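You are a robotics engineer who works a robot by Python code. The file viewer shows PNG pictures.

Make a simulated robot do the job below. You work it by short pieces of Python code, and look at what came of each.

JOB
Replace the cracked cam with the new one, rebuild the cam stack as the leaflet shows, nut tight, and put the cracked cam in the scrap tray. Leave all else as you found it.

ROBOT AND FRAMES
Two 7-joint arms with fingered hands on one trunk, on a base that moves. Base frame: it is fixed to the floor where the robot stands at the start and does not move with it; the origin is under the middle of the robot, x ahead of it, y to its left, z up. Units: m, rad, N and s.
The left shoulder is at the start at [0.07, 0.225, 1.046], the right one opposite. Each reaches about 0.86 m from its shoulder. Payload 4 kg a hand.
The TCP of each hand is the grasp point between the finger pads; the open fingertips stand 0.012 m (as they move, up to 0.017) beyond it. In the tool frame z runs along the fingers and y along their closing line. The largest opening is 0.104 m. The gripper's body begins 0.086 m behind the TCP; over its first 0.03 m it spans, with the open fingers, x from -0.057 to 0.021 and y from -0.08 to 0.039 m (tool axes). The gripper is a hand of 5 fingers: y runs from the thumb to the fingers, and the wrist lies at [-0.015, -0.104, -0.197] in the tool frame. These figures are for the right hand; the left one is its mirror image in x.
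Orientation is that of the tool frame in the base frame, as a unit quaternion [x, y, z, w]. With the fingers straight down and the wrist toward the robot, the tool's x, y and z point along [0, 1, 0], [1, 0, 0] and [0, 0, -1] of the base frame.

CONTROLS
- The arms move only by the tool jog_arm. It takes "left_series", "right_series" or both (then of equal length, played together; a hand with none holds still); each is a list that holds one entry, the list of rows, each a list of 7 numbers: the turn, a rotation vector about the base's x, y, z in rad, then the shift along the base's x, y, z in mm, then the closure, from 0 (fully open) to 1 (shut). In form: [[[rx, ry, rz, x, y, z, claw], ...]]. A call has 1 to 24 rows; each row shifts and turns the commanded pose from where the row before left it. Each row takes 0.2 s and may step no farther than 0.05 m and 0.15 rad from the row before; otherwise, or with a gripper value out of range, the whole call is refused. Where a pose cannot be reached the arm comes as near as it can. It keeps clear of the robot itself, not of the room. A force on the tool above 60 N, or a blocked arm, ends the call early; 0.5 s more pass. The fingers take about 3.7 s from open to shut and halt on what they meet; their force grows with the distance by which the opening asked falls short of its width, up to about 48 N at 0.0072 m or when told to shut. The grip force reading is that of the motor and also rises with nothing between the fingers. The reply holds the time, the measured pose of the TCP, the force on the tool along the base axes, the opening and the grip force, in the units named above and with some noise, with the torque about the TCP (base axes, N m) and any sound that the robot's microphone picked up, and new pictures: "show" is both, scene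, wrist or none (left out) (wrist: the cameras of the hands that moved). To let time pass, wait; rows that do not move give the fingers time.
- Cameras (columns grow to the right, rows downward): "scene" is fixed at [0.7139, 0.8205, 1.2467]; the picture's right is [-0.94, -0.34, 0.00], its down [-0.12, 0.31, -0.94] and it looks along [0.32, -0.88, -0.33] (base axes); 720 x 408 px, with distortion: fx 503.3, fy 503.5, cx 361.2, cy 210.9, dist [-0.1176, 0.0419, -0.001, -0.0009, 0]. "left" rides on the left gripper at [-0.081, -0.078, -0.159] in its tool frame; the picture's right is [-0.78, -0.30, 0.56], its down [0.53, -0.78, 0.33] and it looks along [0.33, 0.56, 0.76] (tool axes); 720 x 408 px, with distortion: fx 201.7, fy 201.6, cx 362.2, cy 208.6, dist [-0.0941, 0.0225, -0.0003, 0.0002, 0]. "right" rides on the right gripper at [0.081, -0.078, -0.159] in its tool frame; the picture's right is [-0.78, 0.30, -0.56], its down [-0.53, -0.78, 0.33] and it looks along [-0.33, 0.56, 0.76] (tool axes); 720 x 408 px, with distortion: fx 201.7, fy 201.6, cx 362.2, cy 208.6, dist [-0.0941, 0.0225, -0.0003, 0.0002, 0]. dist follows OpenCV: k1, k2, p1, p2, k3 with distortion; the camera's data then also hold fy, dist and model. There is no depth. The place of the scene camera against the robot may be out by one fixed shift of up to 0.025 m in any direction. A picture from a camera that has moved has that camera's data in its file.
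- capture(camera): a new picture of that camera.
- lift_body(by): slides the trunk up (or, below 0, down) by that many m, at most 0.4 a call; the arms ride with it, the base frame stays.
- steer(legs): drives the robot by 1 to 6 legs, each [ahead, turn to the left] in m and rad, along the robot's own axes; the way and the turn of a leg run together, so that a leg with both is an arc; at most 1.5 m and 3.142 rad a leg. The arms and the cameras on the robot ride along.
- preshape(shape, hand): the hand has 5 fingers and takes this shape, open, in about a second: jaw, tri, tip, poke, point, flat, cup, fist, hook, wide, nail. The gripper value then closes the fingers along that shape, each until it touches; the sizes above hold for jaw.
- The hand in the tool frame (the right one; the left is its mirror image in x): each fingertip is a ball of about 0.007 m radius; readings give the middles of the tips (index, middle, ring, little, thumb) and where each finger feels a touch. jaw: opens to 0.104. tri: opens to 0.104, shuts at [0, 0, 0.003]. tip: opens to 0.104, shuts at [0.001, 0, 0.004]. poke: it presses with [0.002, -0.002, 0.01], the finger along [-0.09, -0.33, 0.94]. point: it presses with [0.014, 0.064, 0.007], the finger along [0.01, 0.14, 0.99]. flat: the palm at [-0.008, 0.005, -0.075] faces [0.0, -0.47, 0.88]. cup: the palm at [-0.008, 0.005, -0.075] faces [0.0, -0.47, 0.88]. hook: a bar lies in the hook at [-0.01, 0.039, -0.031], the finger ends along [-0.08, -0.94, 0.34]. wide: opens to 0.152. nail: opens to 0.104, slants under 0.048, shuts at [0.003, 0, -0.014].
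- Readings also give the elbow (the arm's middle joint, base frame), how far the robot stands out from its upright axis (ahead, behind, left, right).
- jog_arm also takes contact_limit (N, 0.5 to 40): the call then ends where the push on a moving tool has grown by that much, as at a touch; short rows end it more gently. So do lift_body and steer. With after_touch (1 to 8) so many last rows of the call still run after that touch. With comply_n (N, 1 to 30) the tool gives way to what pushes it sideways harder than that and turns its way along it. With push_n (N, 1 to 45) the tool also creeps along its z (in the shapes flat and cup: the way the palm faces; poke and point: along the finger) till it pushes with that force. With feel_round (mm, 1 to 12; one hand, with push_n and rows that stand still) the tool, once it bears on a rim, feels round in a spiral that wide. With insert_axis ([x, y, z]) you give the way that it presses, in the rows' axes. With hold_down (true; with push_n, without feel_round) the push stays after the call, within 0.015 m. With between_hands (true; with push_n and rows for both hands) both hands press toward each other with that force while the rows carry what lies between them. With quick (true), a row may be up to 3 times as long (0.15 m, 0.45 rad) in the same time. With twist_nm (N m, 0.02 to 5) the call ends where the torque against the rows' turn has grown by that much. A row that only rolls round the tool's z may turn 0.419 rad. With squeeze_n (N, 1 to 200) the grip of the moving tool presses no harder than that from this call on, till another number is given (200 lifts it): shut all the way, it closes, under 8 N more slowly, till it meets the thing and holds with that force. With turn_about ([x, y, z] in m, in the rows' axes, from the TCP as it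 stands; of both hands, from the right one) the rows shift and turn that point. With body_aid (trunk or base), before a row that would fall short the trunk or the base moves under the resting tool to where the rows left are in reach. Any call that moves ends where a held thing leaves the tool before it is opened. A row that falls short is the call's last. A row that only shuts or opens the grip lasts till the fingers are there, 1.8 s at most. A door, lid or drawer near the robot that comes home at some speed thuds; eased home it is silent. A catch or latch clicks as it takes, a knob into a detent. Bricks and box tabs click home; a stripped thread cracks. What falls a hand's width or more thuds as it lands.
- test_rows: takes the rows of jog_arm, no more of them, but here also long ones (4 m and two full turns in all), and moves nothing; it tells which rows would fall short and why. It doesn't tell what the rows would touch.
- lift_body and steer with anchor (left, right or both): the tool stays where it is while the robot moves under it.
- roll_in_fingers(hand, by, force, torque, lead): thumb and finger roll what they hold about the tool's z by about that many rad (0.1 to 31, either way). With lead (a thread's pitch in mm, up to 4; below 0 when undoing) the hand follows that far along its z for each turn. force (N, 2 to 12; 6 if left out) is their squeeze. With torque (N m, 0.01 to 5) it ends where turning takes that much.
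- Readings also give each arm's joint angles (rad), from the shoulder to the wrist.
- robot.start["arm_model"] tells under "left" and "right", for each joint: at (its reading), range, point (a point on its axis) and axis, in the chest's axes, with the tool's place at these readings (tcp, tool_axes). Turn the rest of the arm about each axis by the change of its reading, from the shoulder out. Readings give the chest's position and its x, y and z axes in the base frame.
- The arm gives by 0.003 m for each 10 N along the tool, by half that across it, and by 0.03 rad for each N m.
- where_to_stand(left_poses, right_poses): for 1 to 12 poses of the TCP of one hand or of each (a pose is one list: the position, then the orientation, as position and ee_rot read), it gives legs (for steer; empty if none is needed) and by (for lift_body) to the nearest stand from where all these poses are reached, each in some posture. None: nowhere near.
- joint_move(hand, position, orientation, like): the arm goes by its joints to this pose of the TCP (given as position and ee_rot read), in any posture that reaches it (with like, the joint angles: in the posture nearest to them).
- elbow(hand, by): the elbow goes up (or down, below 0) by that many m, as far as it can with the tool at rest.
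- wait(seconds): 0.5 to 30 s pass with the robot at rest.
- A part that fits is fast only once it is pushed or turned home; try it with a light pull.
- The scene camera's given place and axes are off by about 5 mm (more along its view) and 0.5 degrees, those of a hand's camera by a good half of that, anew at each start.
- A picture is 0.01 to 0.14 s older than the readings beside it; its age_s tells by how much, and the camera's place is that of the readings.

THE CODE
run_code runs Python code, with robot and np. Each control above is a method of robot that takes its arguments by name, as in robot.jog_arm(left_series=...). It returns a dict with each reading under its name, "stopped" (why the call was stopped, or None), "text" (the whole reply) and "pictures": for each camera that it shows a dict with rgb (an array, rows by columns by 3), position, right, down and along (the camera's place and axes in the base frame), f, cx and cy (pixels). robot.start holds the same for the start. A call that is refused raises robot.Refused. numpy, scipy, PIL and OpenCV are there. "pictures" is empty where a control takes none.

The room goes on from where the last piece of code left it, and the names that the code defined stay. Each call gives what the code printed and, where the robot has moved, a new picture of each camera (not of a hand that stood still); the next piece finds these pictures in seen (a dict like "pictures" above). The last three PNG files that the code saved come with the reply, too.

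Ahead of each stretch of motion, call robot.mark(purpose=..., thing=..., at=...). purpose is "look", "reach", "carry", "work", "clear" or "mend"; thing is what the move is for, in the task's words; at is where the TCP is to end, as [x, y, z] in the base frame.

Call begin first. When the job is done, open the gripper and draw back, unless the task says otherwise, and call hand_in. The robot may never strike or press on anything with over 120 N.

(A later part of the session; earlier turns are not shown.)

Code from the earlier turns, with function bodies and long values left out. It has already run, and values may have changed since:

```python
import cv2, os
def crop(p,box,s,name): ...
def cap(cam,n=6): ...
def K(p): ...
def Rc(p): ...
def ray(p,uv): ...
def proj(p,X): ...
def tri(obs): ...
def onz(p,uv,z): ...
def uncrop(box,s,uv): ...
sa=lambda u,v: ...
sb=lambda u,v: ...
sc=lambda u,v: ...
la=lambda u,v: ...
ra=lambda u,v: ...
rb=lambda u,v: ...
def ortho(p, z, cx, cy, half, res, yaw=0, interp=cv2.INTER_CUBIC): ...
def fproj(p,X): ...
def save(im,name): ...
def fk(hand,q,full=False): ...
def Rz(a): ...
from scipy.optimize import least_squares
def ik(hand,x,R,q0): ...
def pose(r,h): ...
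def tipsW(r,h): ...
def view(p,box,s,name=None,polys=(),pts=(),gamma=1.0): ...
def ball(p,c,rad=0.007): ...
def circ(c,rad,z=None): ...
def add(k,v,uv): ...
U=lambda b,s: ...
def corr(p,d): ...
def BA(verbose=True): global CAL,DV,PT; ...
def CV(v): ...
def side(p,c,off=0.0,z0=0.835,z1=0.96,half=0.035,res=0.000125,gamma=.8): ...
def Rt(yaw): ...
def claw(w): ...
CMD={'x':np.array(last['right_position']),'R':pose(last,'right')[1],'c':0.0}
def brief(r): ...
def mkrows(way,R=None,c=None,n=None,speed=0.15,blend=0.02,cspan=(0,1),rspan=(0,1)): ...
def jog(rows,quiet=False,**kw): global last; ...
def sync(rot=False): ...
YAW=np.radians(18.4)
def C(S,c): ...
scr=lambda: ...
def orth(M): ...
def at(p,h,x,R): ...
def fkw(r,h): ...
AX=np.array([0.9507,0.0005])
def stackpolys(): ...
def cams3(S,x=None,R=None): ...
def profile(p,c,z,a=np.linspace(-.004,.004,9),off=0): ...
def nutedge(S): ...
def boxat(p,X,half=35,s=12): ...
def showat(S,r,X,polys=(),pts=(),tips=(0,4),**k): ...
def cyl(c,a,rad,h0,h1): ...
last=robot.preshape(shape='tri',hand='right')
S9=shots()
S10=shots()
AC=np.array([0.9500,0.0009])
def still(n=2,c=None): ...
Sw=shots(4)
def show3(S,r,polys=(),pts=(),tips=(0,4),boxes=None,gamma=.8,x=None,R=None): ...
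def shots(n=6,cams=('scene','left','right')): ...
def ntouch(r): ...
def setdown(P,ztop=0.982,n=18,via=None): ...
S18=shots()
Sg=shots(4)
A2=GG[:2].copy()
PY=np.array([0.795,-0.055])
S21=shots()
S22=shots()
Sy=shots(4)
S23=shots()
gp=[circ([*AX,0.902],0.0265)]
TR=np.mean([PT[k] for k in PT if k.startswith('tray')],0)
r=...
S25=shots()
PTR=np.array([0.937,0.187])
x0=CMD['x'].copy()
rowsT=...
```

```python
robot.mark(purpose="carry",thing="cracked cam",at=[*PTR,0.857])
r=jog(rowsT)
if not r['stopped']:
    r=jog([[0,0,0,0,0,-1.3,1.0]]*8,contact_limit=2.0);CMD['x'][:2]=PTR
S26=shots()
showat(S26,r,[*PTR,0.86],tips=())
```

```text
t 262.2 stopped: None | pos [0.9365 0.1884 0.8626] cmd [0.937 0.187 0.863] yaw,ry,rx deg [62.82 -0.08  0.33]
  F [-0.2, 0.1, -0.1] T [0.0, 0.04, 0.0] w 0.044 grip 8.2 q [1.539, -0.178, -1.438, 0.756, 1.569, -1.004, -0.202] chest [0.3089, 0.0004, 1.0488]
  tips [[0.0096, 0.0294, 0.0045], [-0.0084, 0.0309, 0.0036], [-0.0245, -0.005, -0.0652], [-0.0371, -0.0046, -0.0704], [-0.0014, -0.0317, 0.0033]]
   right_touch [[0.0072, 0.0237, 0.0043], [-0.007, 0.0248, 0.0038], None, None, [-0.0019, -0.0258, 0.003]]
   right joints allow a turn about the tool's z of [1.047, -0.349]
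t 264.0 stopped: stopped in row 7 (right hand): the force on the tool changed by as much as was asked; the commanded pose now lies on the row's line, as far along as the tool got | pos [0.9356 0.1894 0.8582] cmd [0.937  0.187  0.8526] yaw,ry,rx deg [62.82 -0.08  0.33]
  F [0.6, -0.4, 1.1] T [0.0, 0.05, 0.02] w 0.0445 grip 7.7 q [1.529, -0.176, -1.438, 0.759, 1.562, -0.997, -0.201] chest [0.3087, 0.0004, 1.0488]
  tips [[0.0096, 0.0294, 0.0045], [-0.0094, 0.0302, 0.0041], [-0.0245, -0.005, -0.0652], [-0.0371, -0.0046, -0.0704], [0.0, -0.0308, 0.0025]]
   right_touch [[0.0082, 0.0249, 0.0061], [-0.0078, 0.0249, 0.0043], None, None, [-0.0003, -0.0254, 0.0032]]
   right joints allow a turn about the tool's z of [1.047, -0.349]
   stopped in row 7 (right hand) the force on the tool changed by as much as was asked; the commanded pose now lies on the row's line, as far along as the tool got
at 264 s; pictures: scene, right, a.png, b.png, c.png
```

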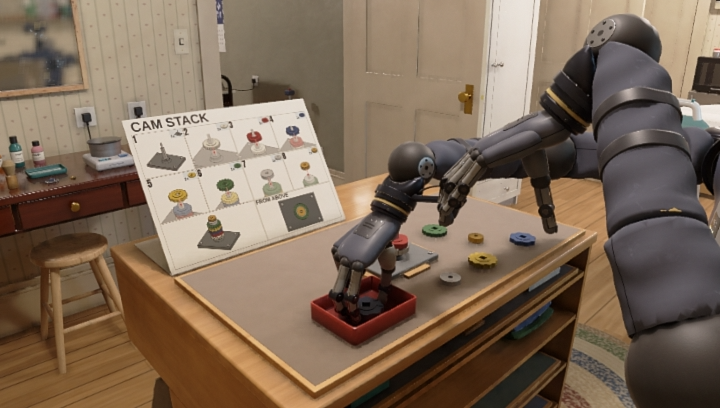

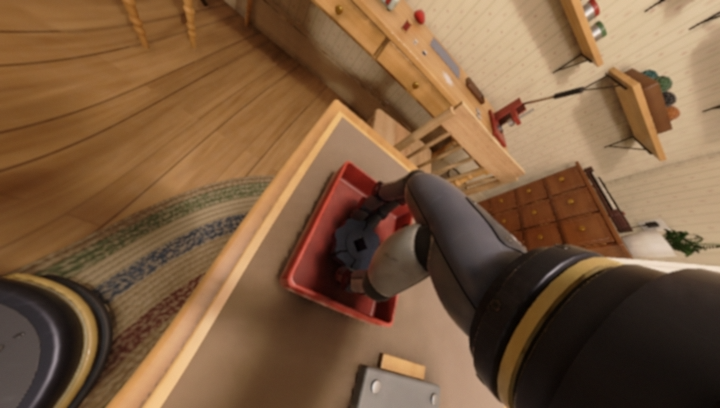

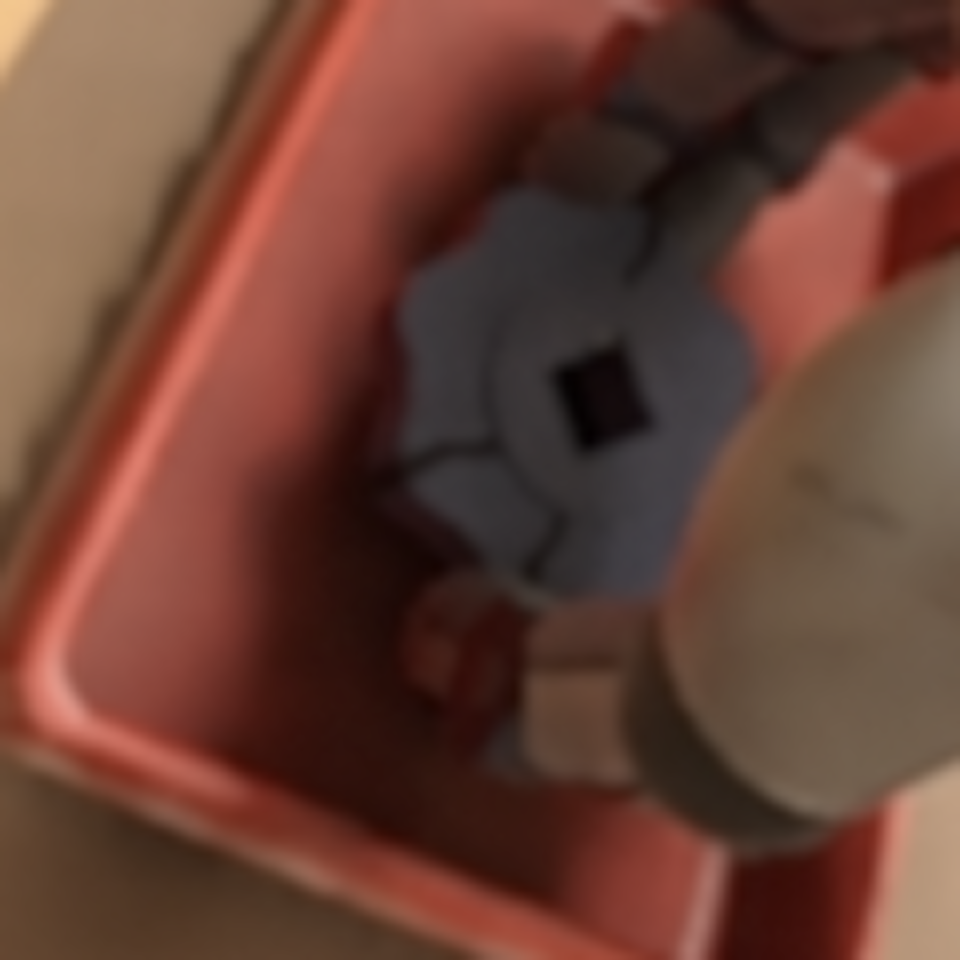

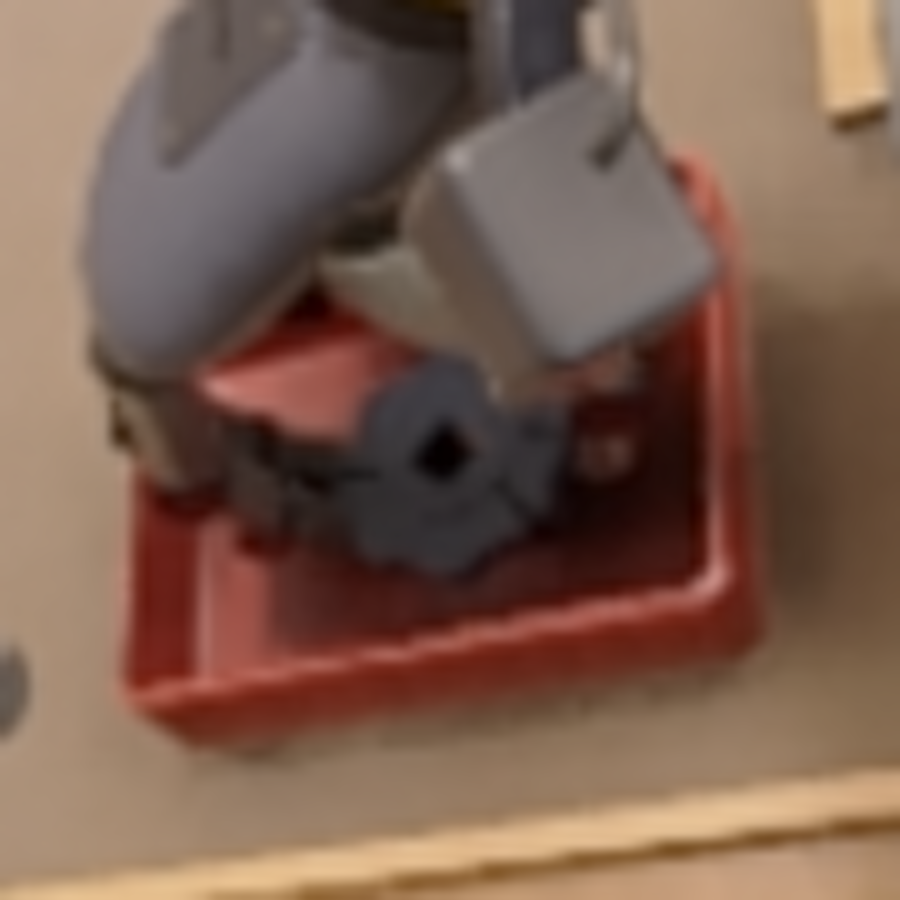

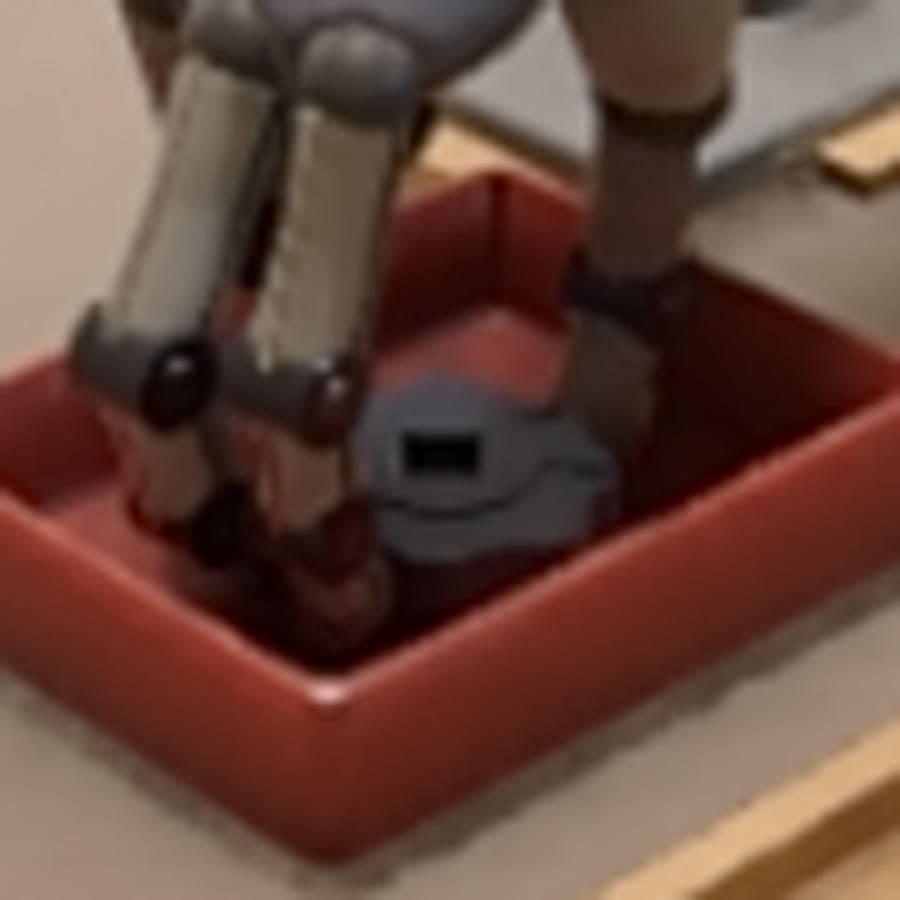

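```python
from scipy.ndimage import gaussian_filter
def pixplane(p,box,z,ss=4):
    x0,y0,x1,y1=box
    u=x0-.5+(np.arange((x1-x0)*ss)+.5)/ss;v=y0-.5+(np.arange((y1-y0)*ss)+.5)/ss
    UU,VV=np.meshgrid(u,v)
    n=cv2.undistortPointsIter(np.stack([UU,VV],-1).reshape(-1,1,2),K(p),np.array(p['dist'],float),None,None,(3,50,1e-10))[:,0]
    d=np.c_[n,np.ones(len(n))]@Rc(p);o=np.array(p['position'])
    return (o+d*((z-o[2])/d[:,2])[:,None])[:,:2].reshape(*UU.shape,2)*1000
def fithole(p,c,z,ang=-26.6,size=12.,rad=11.5,round_=False,ss=4):
    uv=fproj(p,circ([*c[:2],z],(rad+4)/1000));b=(*np.floor(uv.min(0)).astype(int),*np.ceil(uv.max(0)).astype(int)+1)
    b=(max(b[0],0),max(b[1],0),min(b[2],720),min(b[3],408))
    XY=pixplane(p,b,z,ss)-np.array(c[:2])*1000;I=p['rgb'][b[1]:b[3],b[0]:b[2]].astype(float)
    dn=lambda A:A.reshape(A.shape[0]//ss,ss,A.shape[1]//ss,ss).mean((1,3))
    xp,yp=dn(XY[...,0]),dn(XY[...,1]);w=np.linalg.norm(XY[1,1]-XY[0,0])*.5
    t=np.array([0,0,ang,size,0.8])
    for it in range(2):
        m=np.hypot(xp-t[0],yp-t[1])<rad
        def f(t):
            a=np.radians(t[2]);x=XY[...,0]-t[0];y=XY[...,1]-t[1]
            d=np.hypot(x,y) if round_ else np.maximum(abs(x*np.cos(a)+y*np.sin(a)),abs(-x*np.sin(a)+y*np.cos(a)))
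            M=dn(gaussian_filter(.5+.5*np.tanh((t[3]/2-d)/w),abs(t[4])*ss))[m]
            A=np.c_[M,1-M,(1-M)*xp[m],(1-M)*yp[m]];co=np.linalg.lstsq(A,I[m],rcond=None)[0];return (A@co-I[m]).ravel()
        s=least_squares(f,t,diff_step=None,x_scale=[1,1,5,1,.3],loss='soft_l1',f_scale=3);t=s.x
    return np.array([c[0]+t[0]/1000,c[1]+t[1]/1000]),round(t[2],2),round(t[3],2),round(float(np.std(s.fun)),2)
def RC(S): return cams3(S,S['x'],S['R'])['right']
S9['x']=np.array([0.8149,-0.1402,0.8703]);S10['x']=np.array([0.8349,-0.1384,0.8713]);S9['R']=S10['R']=Rt(YAW)
for p in [RC(S9),RC(S10),RC(Sy),CV('r1'),CV('l0'),CV('s')]: print('new',fithole(p,[0.7302,-0.1848],0.855,-22))
for n,S in [('g',S18),('g rel',Sg),('y',S22),('y rel',Sy)]:
    print(n,S['x'],fithole(RC(S),S['x'],0.855),fithole(cams3(S)['left'],S['x'],0.855))
print('b',S26['x'],fithole(RC(S26),S26['x'],S26['x'][2]+0.001,18))
```

```text
new (array([ 0.7312, -0.1844]), np.float64(-23.19), np.float64(11.79), 3.32)
new (array([ 0.7324, -0.1842]), np.float64(-22.81), np.float64(11.66), 3.6)
new (array([ 0.7305, -0.1841]), np.float64(-22.72), np.float64(11.53), 4.82)
new (array([ 0.7303, -0.185 ]), np.float64(-24.49), np.float64(11.68), 4.87)
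new (array([ 0.7296, -0.1841]), np.float64(-24.09), np.float64(11.45), 5.09)
new (array([ 0.7301, -0.1839]), np.float64(-22.43), np.float64(11.66), 4.05)
g [ 0.91   -0.165   0.8528] (array([ 0.9129, -0.1665]), np.float64(-25.43), np.float64(11.76), 2.92) (array([ 0.9135, -0.1686]), np.float64(-116.21), np.float64(12.06), 3.42)
g rel [ 0.91   -0.165   0.8535] (array([ 0.9107, -0.1658]), np.float64(-24.79), np.float64(11.45), 3.85) (array([ 0.9103, -0.1647]), np.float64(-25.11), np.float64(11.92), 2.58)
y [ 0.795  -0.055   0.8555] (array([ 0.7974, -0.0559]), np.float64(-26.93), np.float64(11.8), 2.76) (array([ 0.7957, -0.0553]), np.float64(-26.45), np.float64(12.05), 4.89)
y rel [ 0.795  -0.055   0.8538] (array([ 0.7949, -0.0549]), np.float64(-25.25), np.float64(11.42), 2.78) (array([ 0.7949, -0.0539]), np.float64(-24.95), np.float64(11.82), 4.43)
b [0.937  0.187  0.8582] (array([0.9395, 0.1873]), np.float64(19.17), np.float64(11.58), 3.03)
at 264 s; pictures: none, as the robot has not moved
```

```python
def trihole(S,c,z,ang=-26.6,cs=('scene','left','right'),**k):
    P=cams3(S,S['x'],S['R']);o=[];out=[]
    for n in cs:
        h=fithole(P[n],c,z,ang,**k);o.append((P[n],fproj(P[n],np.array([*h[0],z]))));out.append((n,h[0],float(h[1]),float(h[2])))
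    X,e=tri(o);return X,e,out
for n,S,z in [('g held',S18,.858),('g rel',Sg,.855),('y held',S22,.857),('y rel',Sy,.855)]:
    X,e,out=trihole(S,S['x'],z);print(n,S['x'],X,e);print('     ',out)
X,e,out=trihole(Sw,Sw['x'],0.853,size=7.,round_=True);print('w',Sw['x'] ,X,e,out) if 'x' in Sw else None
```

```text
g held [ 0.91   -0.165   0.8528] [ 0.911  -0.1654  0.8585] [array([0.1, 0.1]), array([ 0.2, -0. ]), array([ 0.2, -0.3])]
      [('scene', array([ 0.9115, -0.1669]), -24.75, 11.5), ('left', array([ 0.9115, -0.1657]), -26.35, 11.95), ('right', array([ 0.911 , -0.1655]), -25.44, 11.53)]
g rel [ 0.91   -0.165   0.8535] [ 0.9109 -0.1658  0.8544] [array([0. , 0.1]), array([ 0.3, -0.4]), array([-0.2, -0.1])]
      [('scene', array([ 0.9108, -0.1651]), -21.17, 10.98), ('left', array([ 0.9103, -0.1647]), -25.11, 11.92), ('right', array([ 0.9107, -0.1658]), -24.79, 11.45)]
y held [ 0.795  -0.055   0.8555] [ 0.7955 -0.0548  0.8567] [array([-0.1, -0.1]), array([ 0.2, -0.4]), array([-0.8,  0.1])]
      [('scene', array([ 0.7951, -0.0539]), -21.87, 11.52), ('left', array([ 0.795 , -0.0541]), -26.45, 11.98), ('right', array([ 0.7961, -0.0553]), -26.93, 11.65)]
y rel [ 0.795  -0.055   0.8538] [ 0.7952 -0.0548  0.8543] [array([-0. ,  0.1]), array([ 0.3, -0.3]), array([-0.3, -0.2])]
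      [('scene', array([ 0.795 , -0.0536]), -25.18, 11.73), ('left', array([ 0.7949, -0.0539]), -24.95, 11.82), ('right', array([ 0.7949, -0.0549]), -25.25, 11.42)]
Traceback (most recent call last):
  File "code44", line 9, in <module>
    X,e,out=trihole(Sw,Sw['x'],0.853,size=7.,round_=True);print('w',Sw['x'] ,X,e,out) if 'x' in Sw else None
                       ~~^^^^^
KeyError: 'x'
at 264 s; pictures: none, as the robot has not moved
```

```python
CMD['x'][2]=0.8570
PB=np.array([0.7306,-0.1844]);YB=np.radians(21.8)
robot.mark(purpose="clear",thing="cracked cam",at=[*PTR,0.92])
r=jog(still(1,claw(0.060)))
eyb=np.array([np.cos(YB),np.sin(YB)])
tb=PB-eyb*0.0008
robot.mark(purpose="reach",thing="new cam",at=[*tb,0.854])
x0=CMD['x'].copy()
r=jog(mkrows([x0+[0,0,0.075],[0.905,0.09,0.995],[0.78,-0.11,0.975],[*tb,0.93],[*tb,0.859]],Rt(YB),claw(0.066),n=23,blend=0.03,cspan=(0.2,0.4),rspan=(0.22,0.85))+still(1,claw(0.066)))
S27=shots()
showat(S27,r,[*PB,0.86],tips=(0,1,4))
print(fithole(RC(S27),PB,0.8545,-23),fithole(cams3(S27)['scene'],PB,0.8545,-23))
```

```text
t 265.5 stopped: None | pos [0.9357 0.1894 0.858 ] cmd [0.937 0.187 0.857] yaw,ry,rx deg [62.82 -0.08  0.33]
  F [0.0, 0.2, -0.2] T [-0.01, -0.04, -0.01] w 0.0609 grip 0.0 q [1.529, -0.176, -1.438, 0.761, 1.562, -0.997, -0.201] chest [0.3088, 0.0004, 1.0488]
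  tips [[0.0091, 0.0373, 0.0035], [-0.0094, 0.0377, 0.0039], [-0.0248, -0.0057, -0.0568], [-0.0356, -0.0093, -0.0631], [-0.0002, -0.0379, 0.0028]]
   right_mean force [0.02, -0.05, 0.59]
   right joints allow a turn about the tool's z of [1.047, -0.349]
t 270.6 stopped: None | pos [ 0.7289 -0.1829  0.8596] cmd [ 0.7299 -0.1847  0.859 ] yaw,ry,rx deg [21.76  0.13 -0.19]
  F [-0.1, 0.3, -0.1] T [0.03, 0.01, 0.02] w 0.0664 grip 0.1 q [1.724, 1.182, -1.698, 2.436, 1.091, -1.143, 0.993] chest [0.3088, 0.0002, 1.0485]
  tips [[0.0093, 0.0397, 0.004], [-0.0088, 0.0402, 0.0039], [-0.0245, -0.0065, -0.0546], [-0.0365, -0.0091, -0.0624], [-0.0008, -0.0404, 0.003]]
   right joints allow a turn about the tool's z of [1.92, -4.014]
(array([ 0.7297, -0.1856]), np.float64(-21.68), np.float64(11.29), 3.75) (array([ 0.7302, -0.1852]), np.float64(-20.25), np.float64(11.98), 2.5)
at 271 s; pictures: scene, right, a.png, b.png, c.png
```

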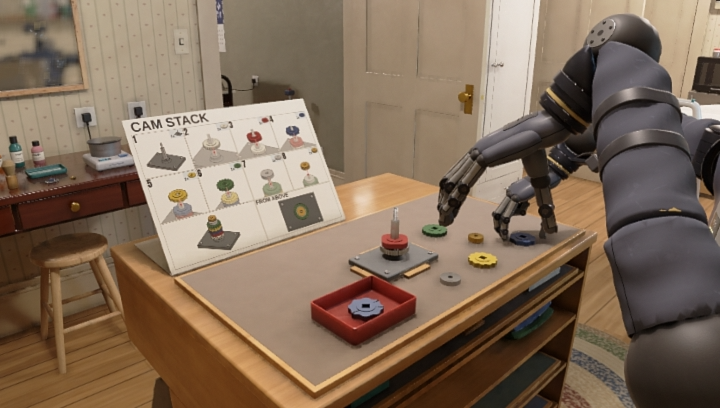

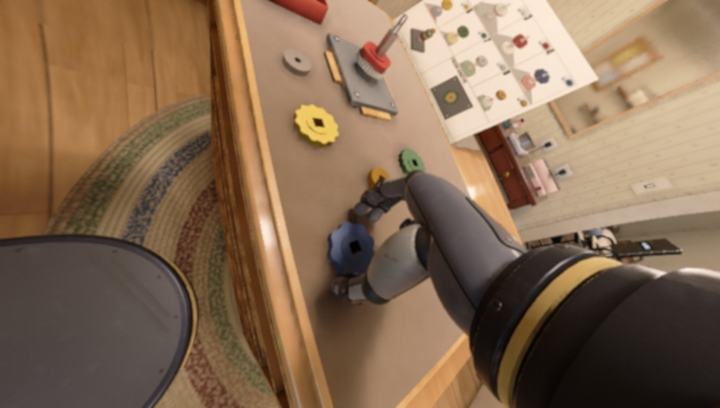

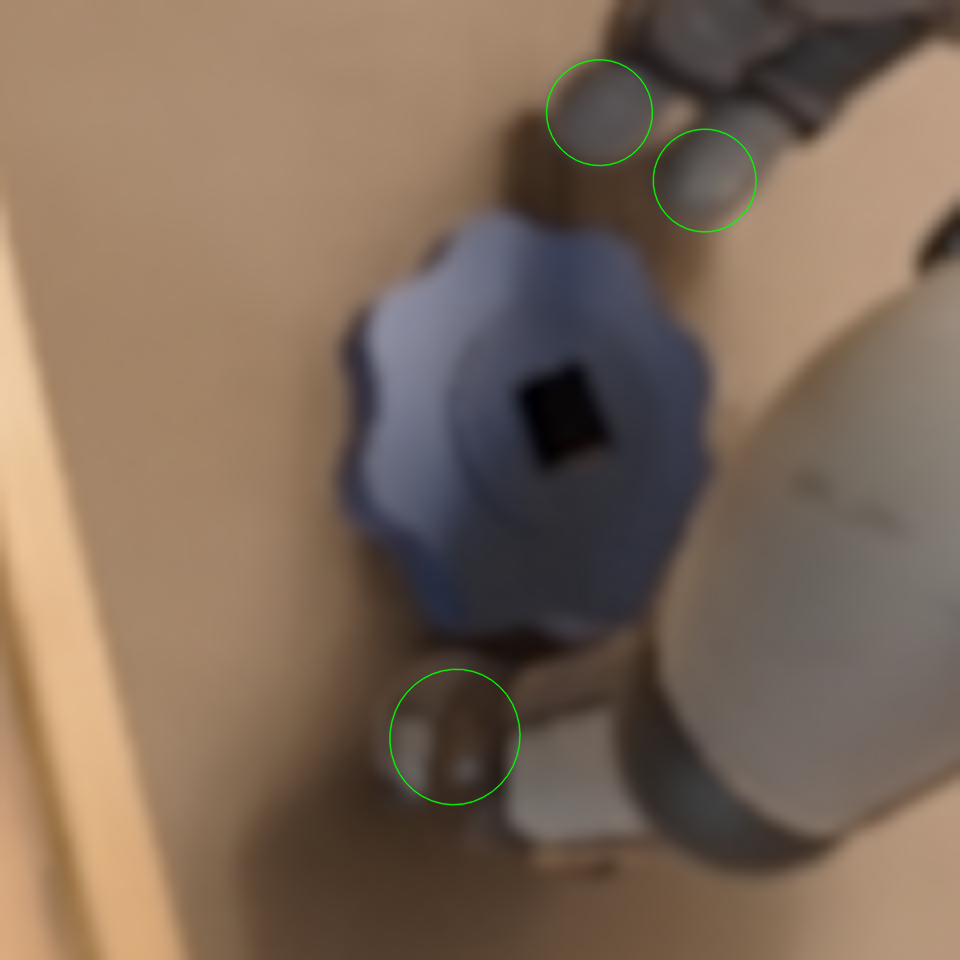

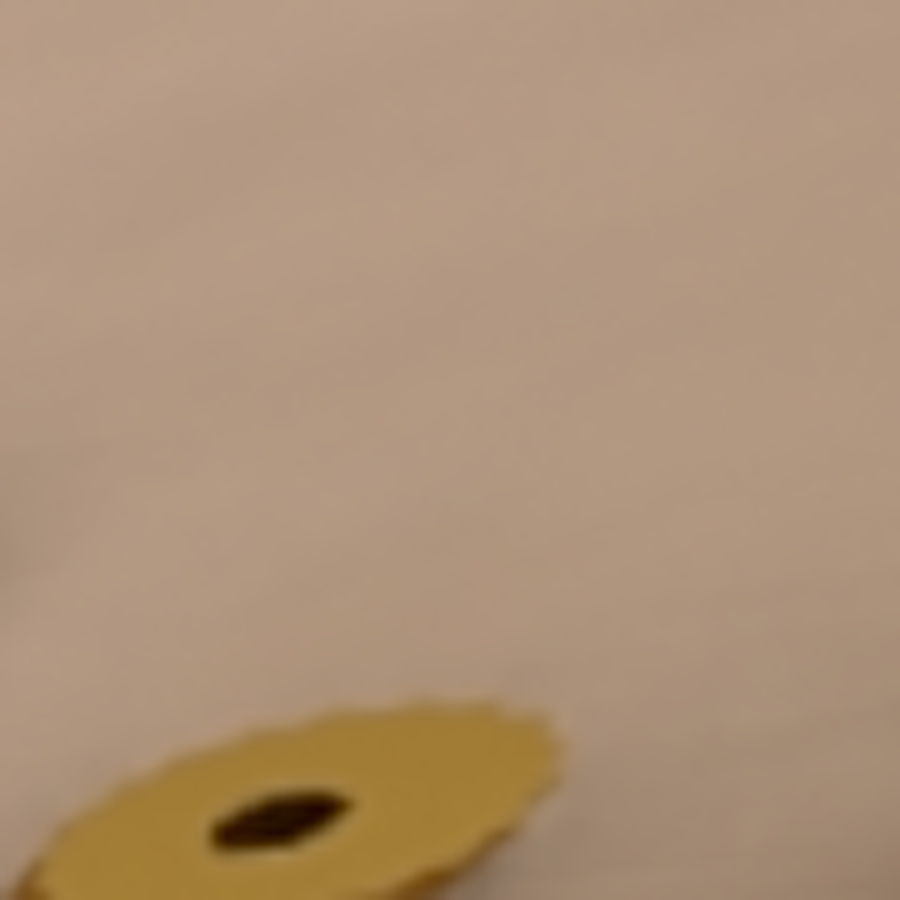

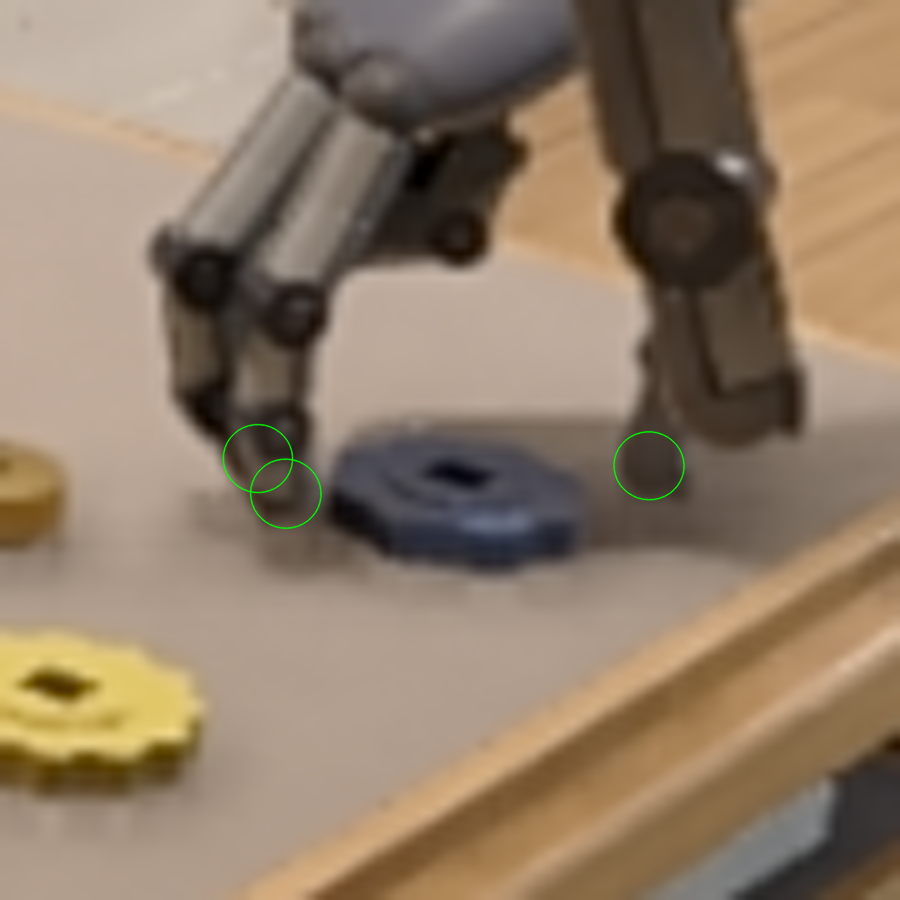

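```python
def touchdown(dxy,w,n=7):
    x0=CMD['x'].copy();z0=last['right_position'][2]
    rows=[[0,0,0,dxy[0]/2,dxy[1]/2,-1.0,claw(w)]]*2+[[0,0,0,0,0,-1.2,claw(w)]]*n
    r=jog(rows,contact_limit=2.0)
    if r['stopped']: CMD['x']=np.array([x0[0]+dxy[0]/1000,x0[1]+dxy[1]/1000,x0[2]+r['right_position'][2]-z0])
    return r
r=touchdown((-0.6,-0.9),0.058)
r=jog([[0,0,0,0,0,0,1.0]]+still(5,1.0),squeeze_n=8)
S28=shots()
showat(S28,r,[*PB,0.86],tips=())
print(fithole(RC(S28),PB,0.8545,-23),fithole(cams3(S28)['scene'],PB,0.8545,-23))
```

```text
t 272.7 stopped: stopped in row 8 (right hand): the force on the tool changed by as much as was asked; the commanded pose now lies on the row's line, as far along as the tool got | pos [ 0.7294 -0.1852  0.8525] cmd [ 0.7293 -0.1856  0.8486] yaw,ry,rx deg [21.76 -0.03 -0.16]
  F [-0.1, 0.3, 0.4] T [-0.01, -0.03, 0.01] w 0.0584 grip 0.0 q [1.726, 1.187, -1.73, 2.438, 1.063, -1.124, 1.002] chest [0.3084, 0.0005, 1.0479]
  tips [[0.0092, 0.0361, 0.0037], [-0.0088, 0.036, 0.0045], [-0.0245, -0.0065, -0.0546], [-0.0356, -0.0103, -0.0618], [0.0002, -0.0368, 0.0034]]
   right_touch [None, [-0.013, 0.0349, 0.0118], None, None, None]
   right joints allow a turn about the tool's z of [1.92, -4.014]
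   stopped in row 8 (right hand) the force on the tool changed by as much as was asked; the commanded pose now lies on the row's line, as far along as the tool got
t 275.1 stopped: None | pos [ 0.7295 -0.1852  0.8525] cmd [ 0.7293 -0.1856  0.8519] yaw,ry,rx deg [21.76 -0.06 -0.32]
  F [0.0, -0.3, 0.1] T [0.0, -0.02, 0.05] w 0.0453 grip 8.0 q [1.726, 1.187, -1.73, 2.438, 1.063, -1.124, 1.002] chest [0.3085, 0.0004, 1.0479]
  tips [[0.0094, 0.0291, 0.0048], [-0.0089, 0.0287, 0.0046], [-0.0247, -0.006, -0.0657], [-0.0376, -0.0062, -0.0701], [0.0, -0.0319, 0.0033]]
   right_mean force [0.32, 0.16, 1.04]
   right_touch [[0.0076, 0.0245, 0.0043], [-0.0082, 0.0242, 0.0058], None, None, [-0.0004, -0.0262, 0.0033]]
   right joints allow a turn about the tool's z of [1.92, -4.014]
(array([ 0.7286, -0.1856]), np.float64(-23.02), np.float64(11.4), 3.98) (array([ 0.7298, -0.1866]), np.float64(-20.35), np.float64(11.79), 2.57)
at 275 s; pictures: scene, right, a.png, b.png, c.png
```

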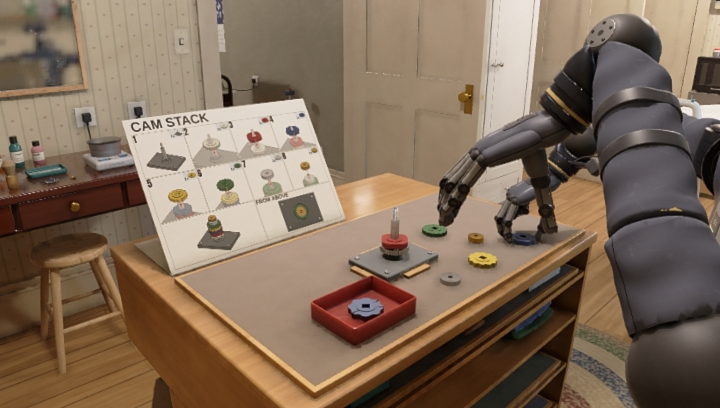

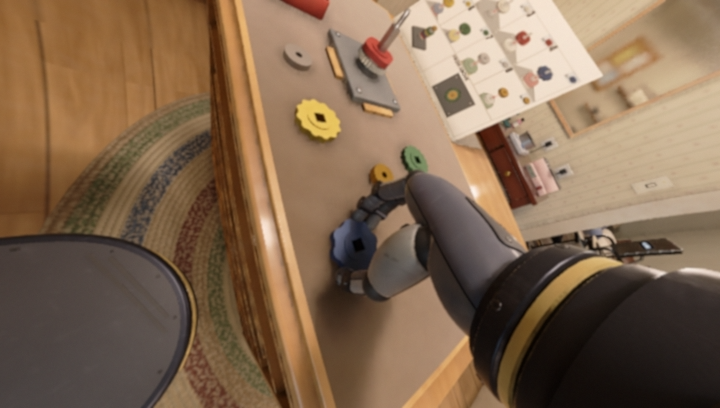

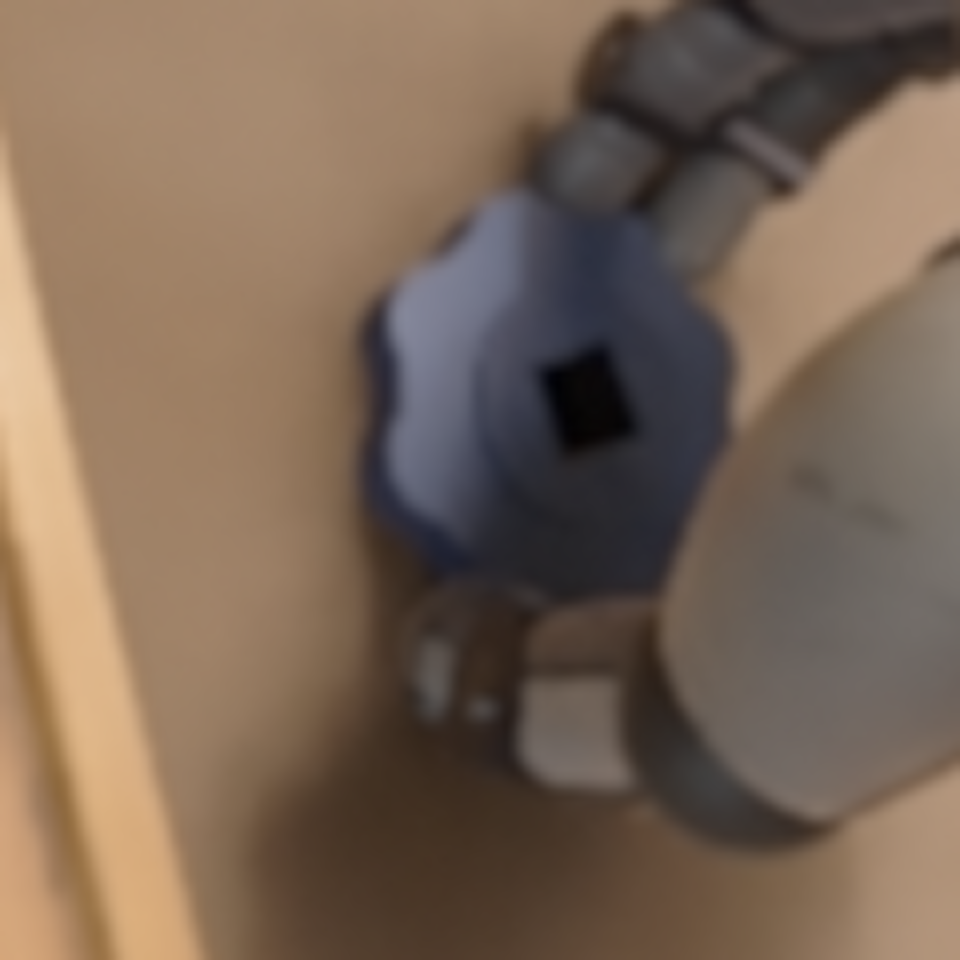

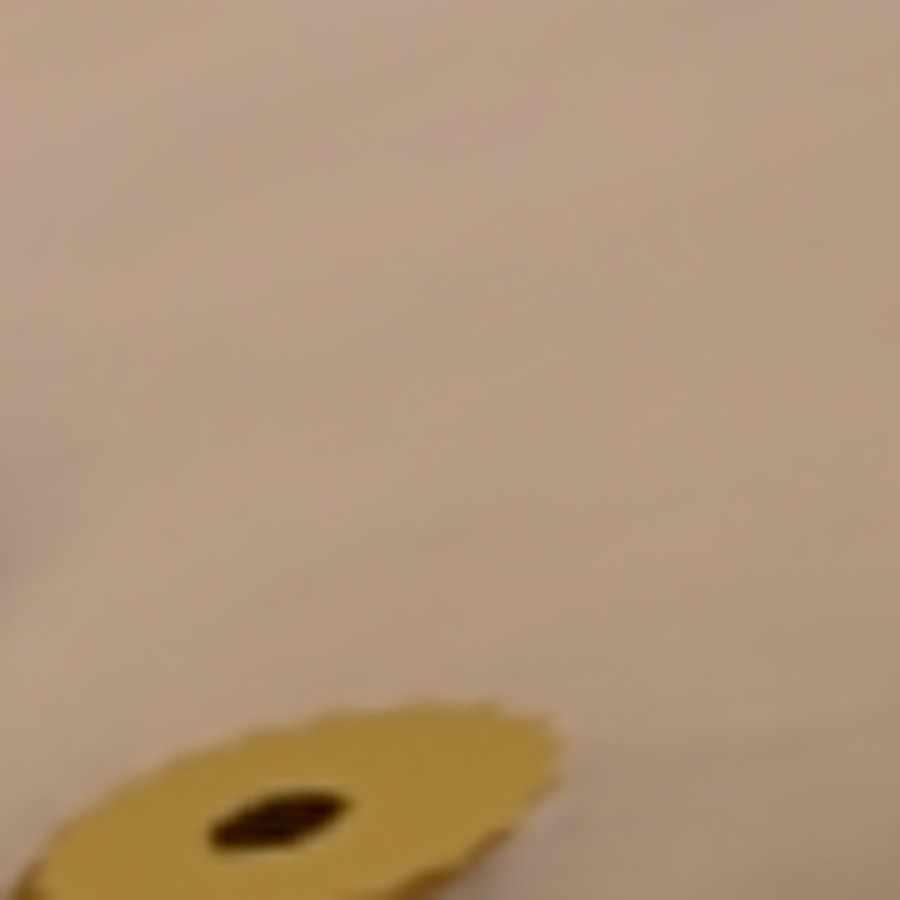

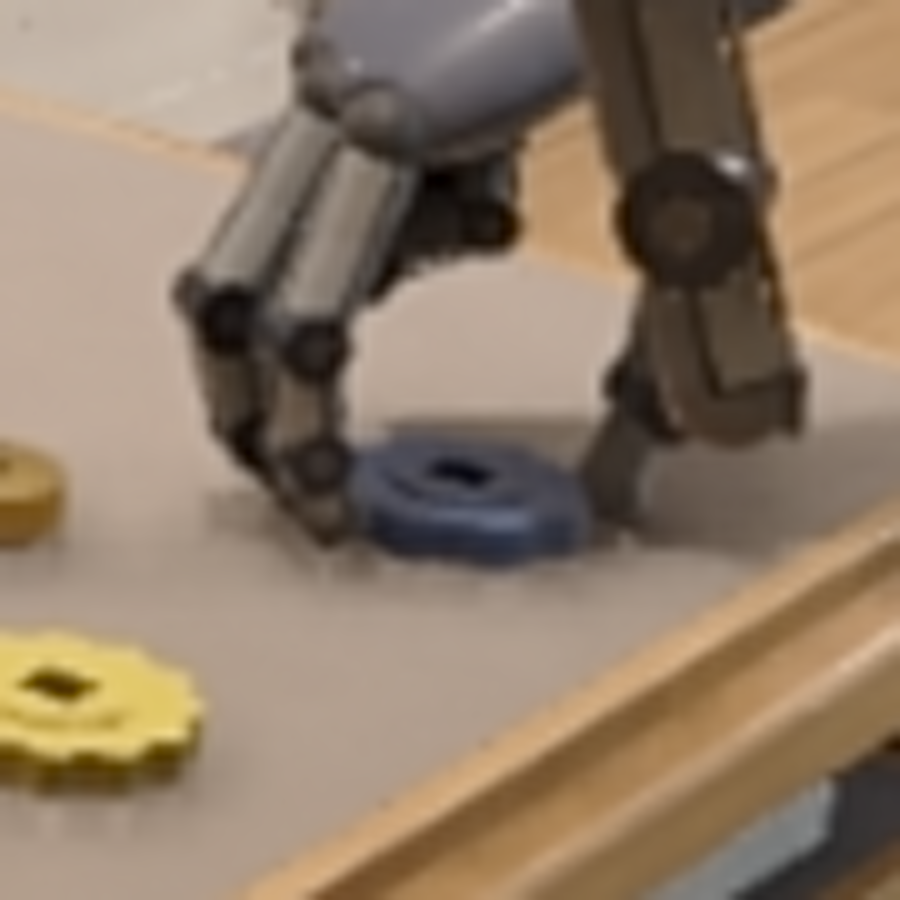

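```python
A3=np.array([0.9503,0.0006])
robot.mark(purpose="carry",thing="new cam",at=[*A3,0.90])
x0=CMD['x'].copy()
r=jog(mkrows([x0+[0,0,0.05],[0.87,-0.07,0.982],[*A3,0.982],[*A3,0.967]],Rt(np.radians(18.3)),1.0,n=20,blend=0.03,rspan=(0.1,0.8))+still(1))
S29=shots()
show3(S29,r,[circ([*AX,0.969],0.0265)],scr(),tips=())
print(trihole(S29,AX,0.970))
```

```text
t 279.8 stopped: None | pos [0.949  0.0018 0.9699] cmd [0.9503 0.0006 0.967 ] yaw,ry,rx deg [17.98 -0.23  0.12]
  F [-0.5, -0.4, -0.4] T [0.0, 0.01, 0.03] w 0.0453 grip 7.9 q [1.826, 0.307, -1.592, 1.37, 1.337, -1.208, 0.819] chest [0.309, 0.0003, 1.0492]
  tips [[0.0091, 0.0276, 0.0041], [-0.0089, 0.0287, 0.0046], [-0.0249, -0.004, -0.0645], [-0.0376, -0.0062, -0.0701], [0.0004, -0.0321, 0.003]]
   right_touch [[0.0083, 0.0228, 0.0042], [-0.0078, 0.024, 0.0041], None, None, [-0.0006, -0.0271, 0.0028]]
   right joints allow a turn about the tool's z of [1.571, -1.571]
(array([0.95  , 0.0001, 0.9699]), [array([-0.4, -0. ]), array([ 0.2, -0.9]), array([-1.4,  0.6])], [('scene', array([0.9491, 0.0004]), -27.09, 11.17), ('left', array([0.9486, 0.0015]), -29.83, 11.67), ('right', array([ 0.9515, -0.0006]), -20.61, 8.15)])
at 280 s; pictures: scene, right, a.png, b.png, c.png
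```

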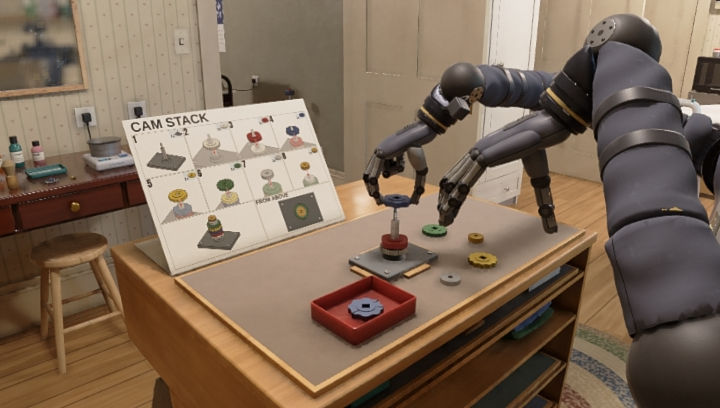

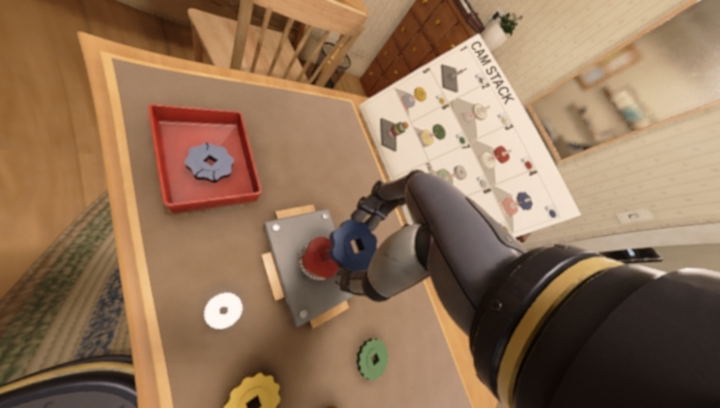

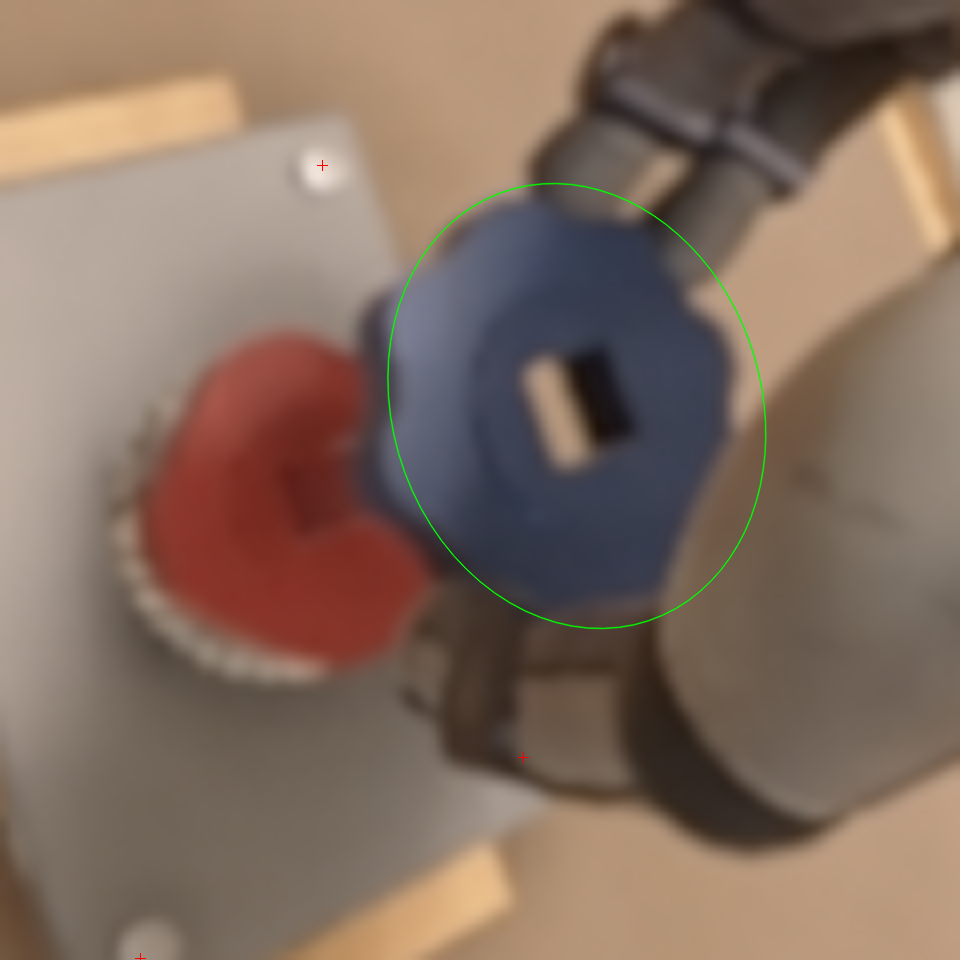

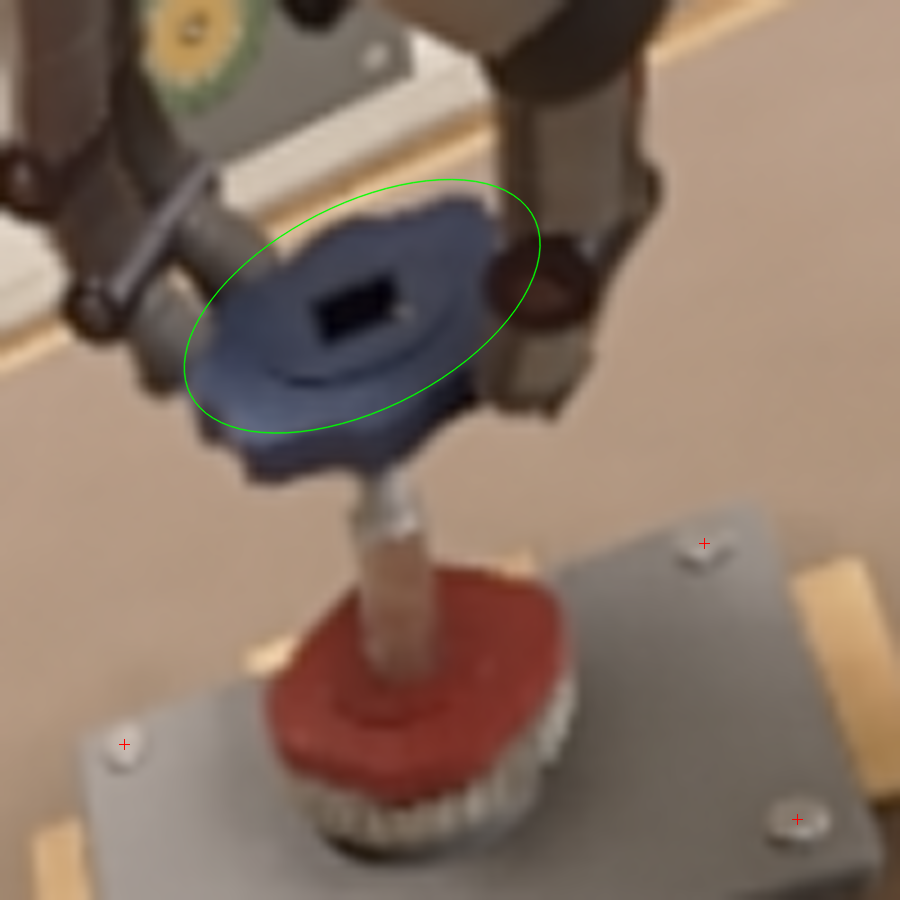

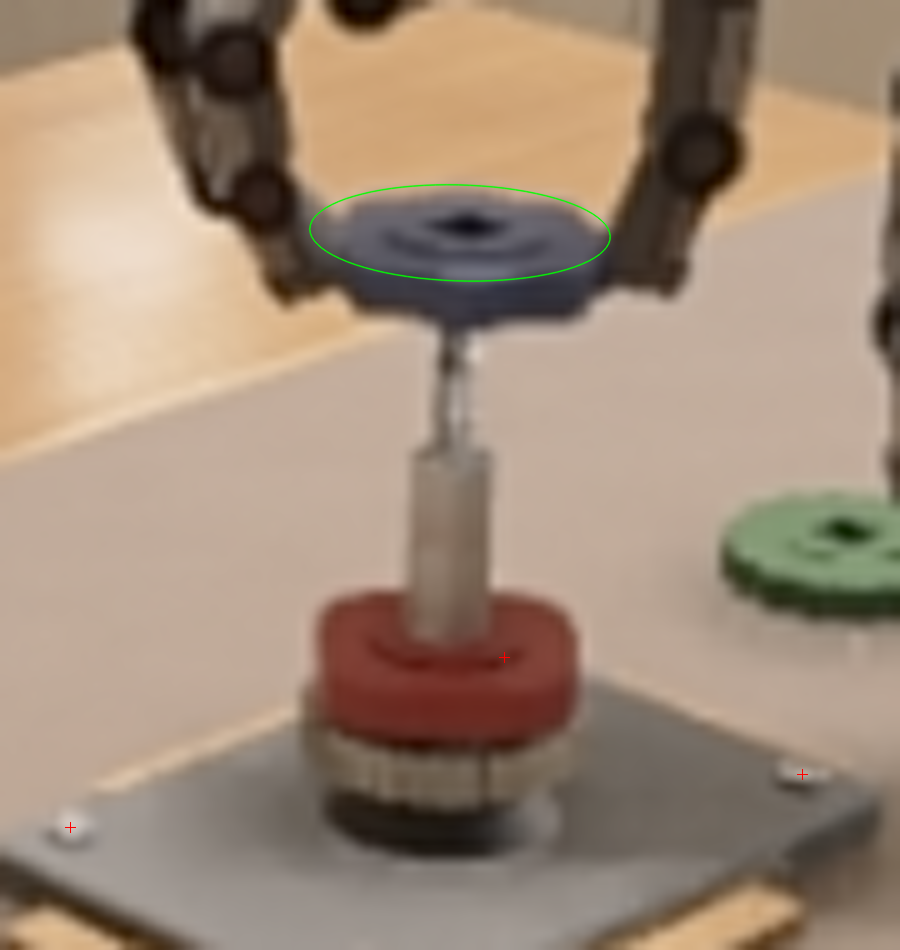

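```python
A3=A3+[0.0016,-0.0005]
r=jog(mkrows([[*A3,0.961],[*A3,0.9485]],n=5,blend=0.003)+still(1),contact_limit=4)
S30=shots()
show3(S30,r,[],scr(),tips=())
def cmp(Ss,z,half=0.02,res=0.0001,name='c.png',cs=('right','left'),c=None,gain=1.3):
    c=AX if c is None else c;rows=[]
    for n in cs:
        ims=[]
        for S in Ss:
            im=np.clip(ortho(cams3(S,S['x'],S['R'])[n],z,*c,half,res,np.radians(-26.6))*gain,0,255).astype(np.uint8).copy();m=im.shape[0]//2
            k=int(0.006/res);cv2.rectangle(im,(m-k,m-k),(m+k,m+k),(0,255,0),1);cv2.drawMarker(im,(m,m),(255,0,0),cv2.MARKER_CROSS,10);ims.append(im)
        rows.append(np.hstack(ims))
    save(np.vstack(rows),name)
cmp([S21,S25,S30],0.951)
```

```text
t 281.1 stopped: None | pos [0.9526 0.0015 0.9506] cmd [0.9519 0.0001 0.9485] yaw,ry,rx deg [18.07 -0.32  0.05]
  F [0.8, -0.1, -0.8] T [0.04, -0.02, -0.03] w 0.0433 grip 8.2 q [1.815, 0.309, -1.63, 1.377, 1.33, -1.168, 0.834] chest [0.3094, -0.0018, 1.0471]
  tips [[0.0084, 0.0296, 0.0036], [-0.0085, 0.0292, 0.004], [-0.0249, -0.004, -0.0645], [-0.0376, -0.0062, -0.0701], [-0.0006, -0.0321, 0.0036]]
   right_touch [[0.0082, 0.0244, 0.0037], [-0.0081, 0.0244, 0.0036], None, None, [-0.002, -0.0258, 0.0034]]
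   right joints allow a turn about the tool's z of [1.571, -1.571]
at 281 s; pictures: scene, right, a.png, b.png, c.png
```

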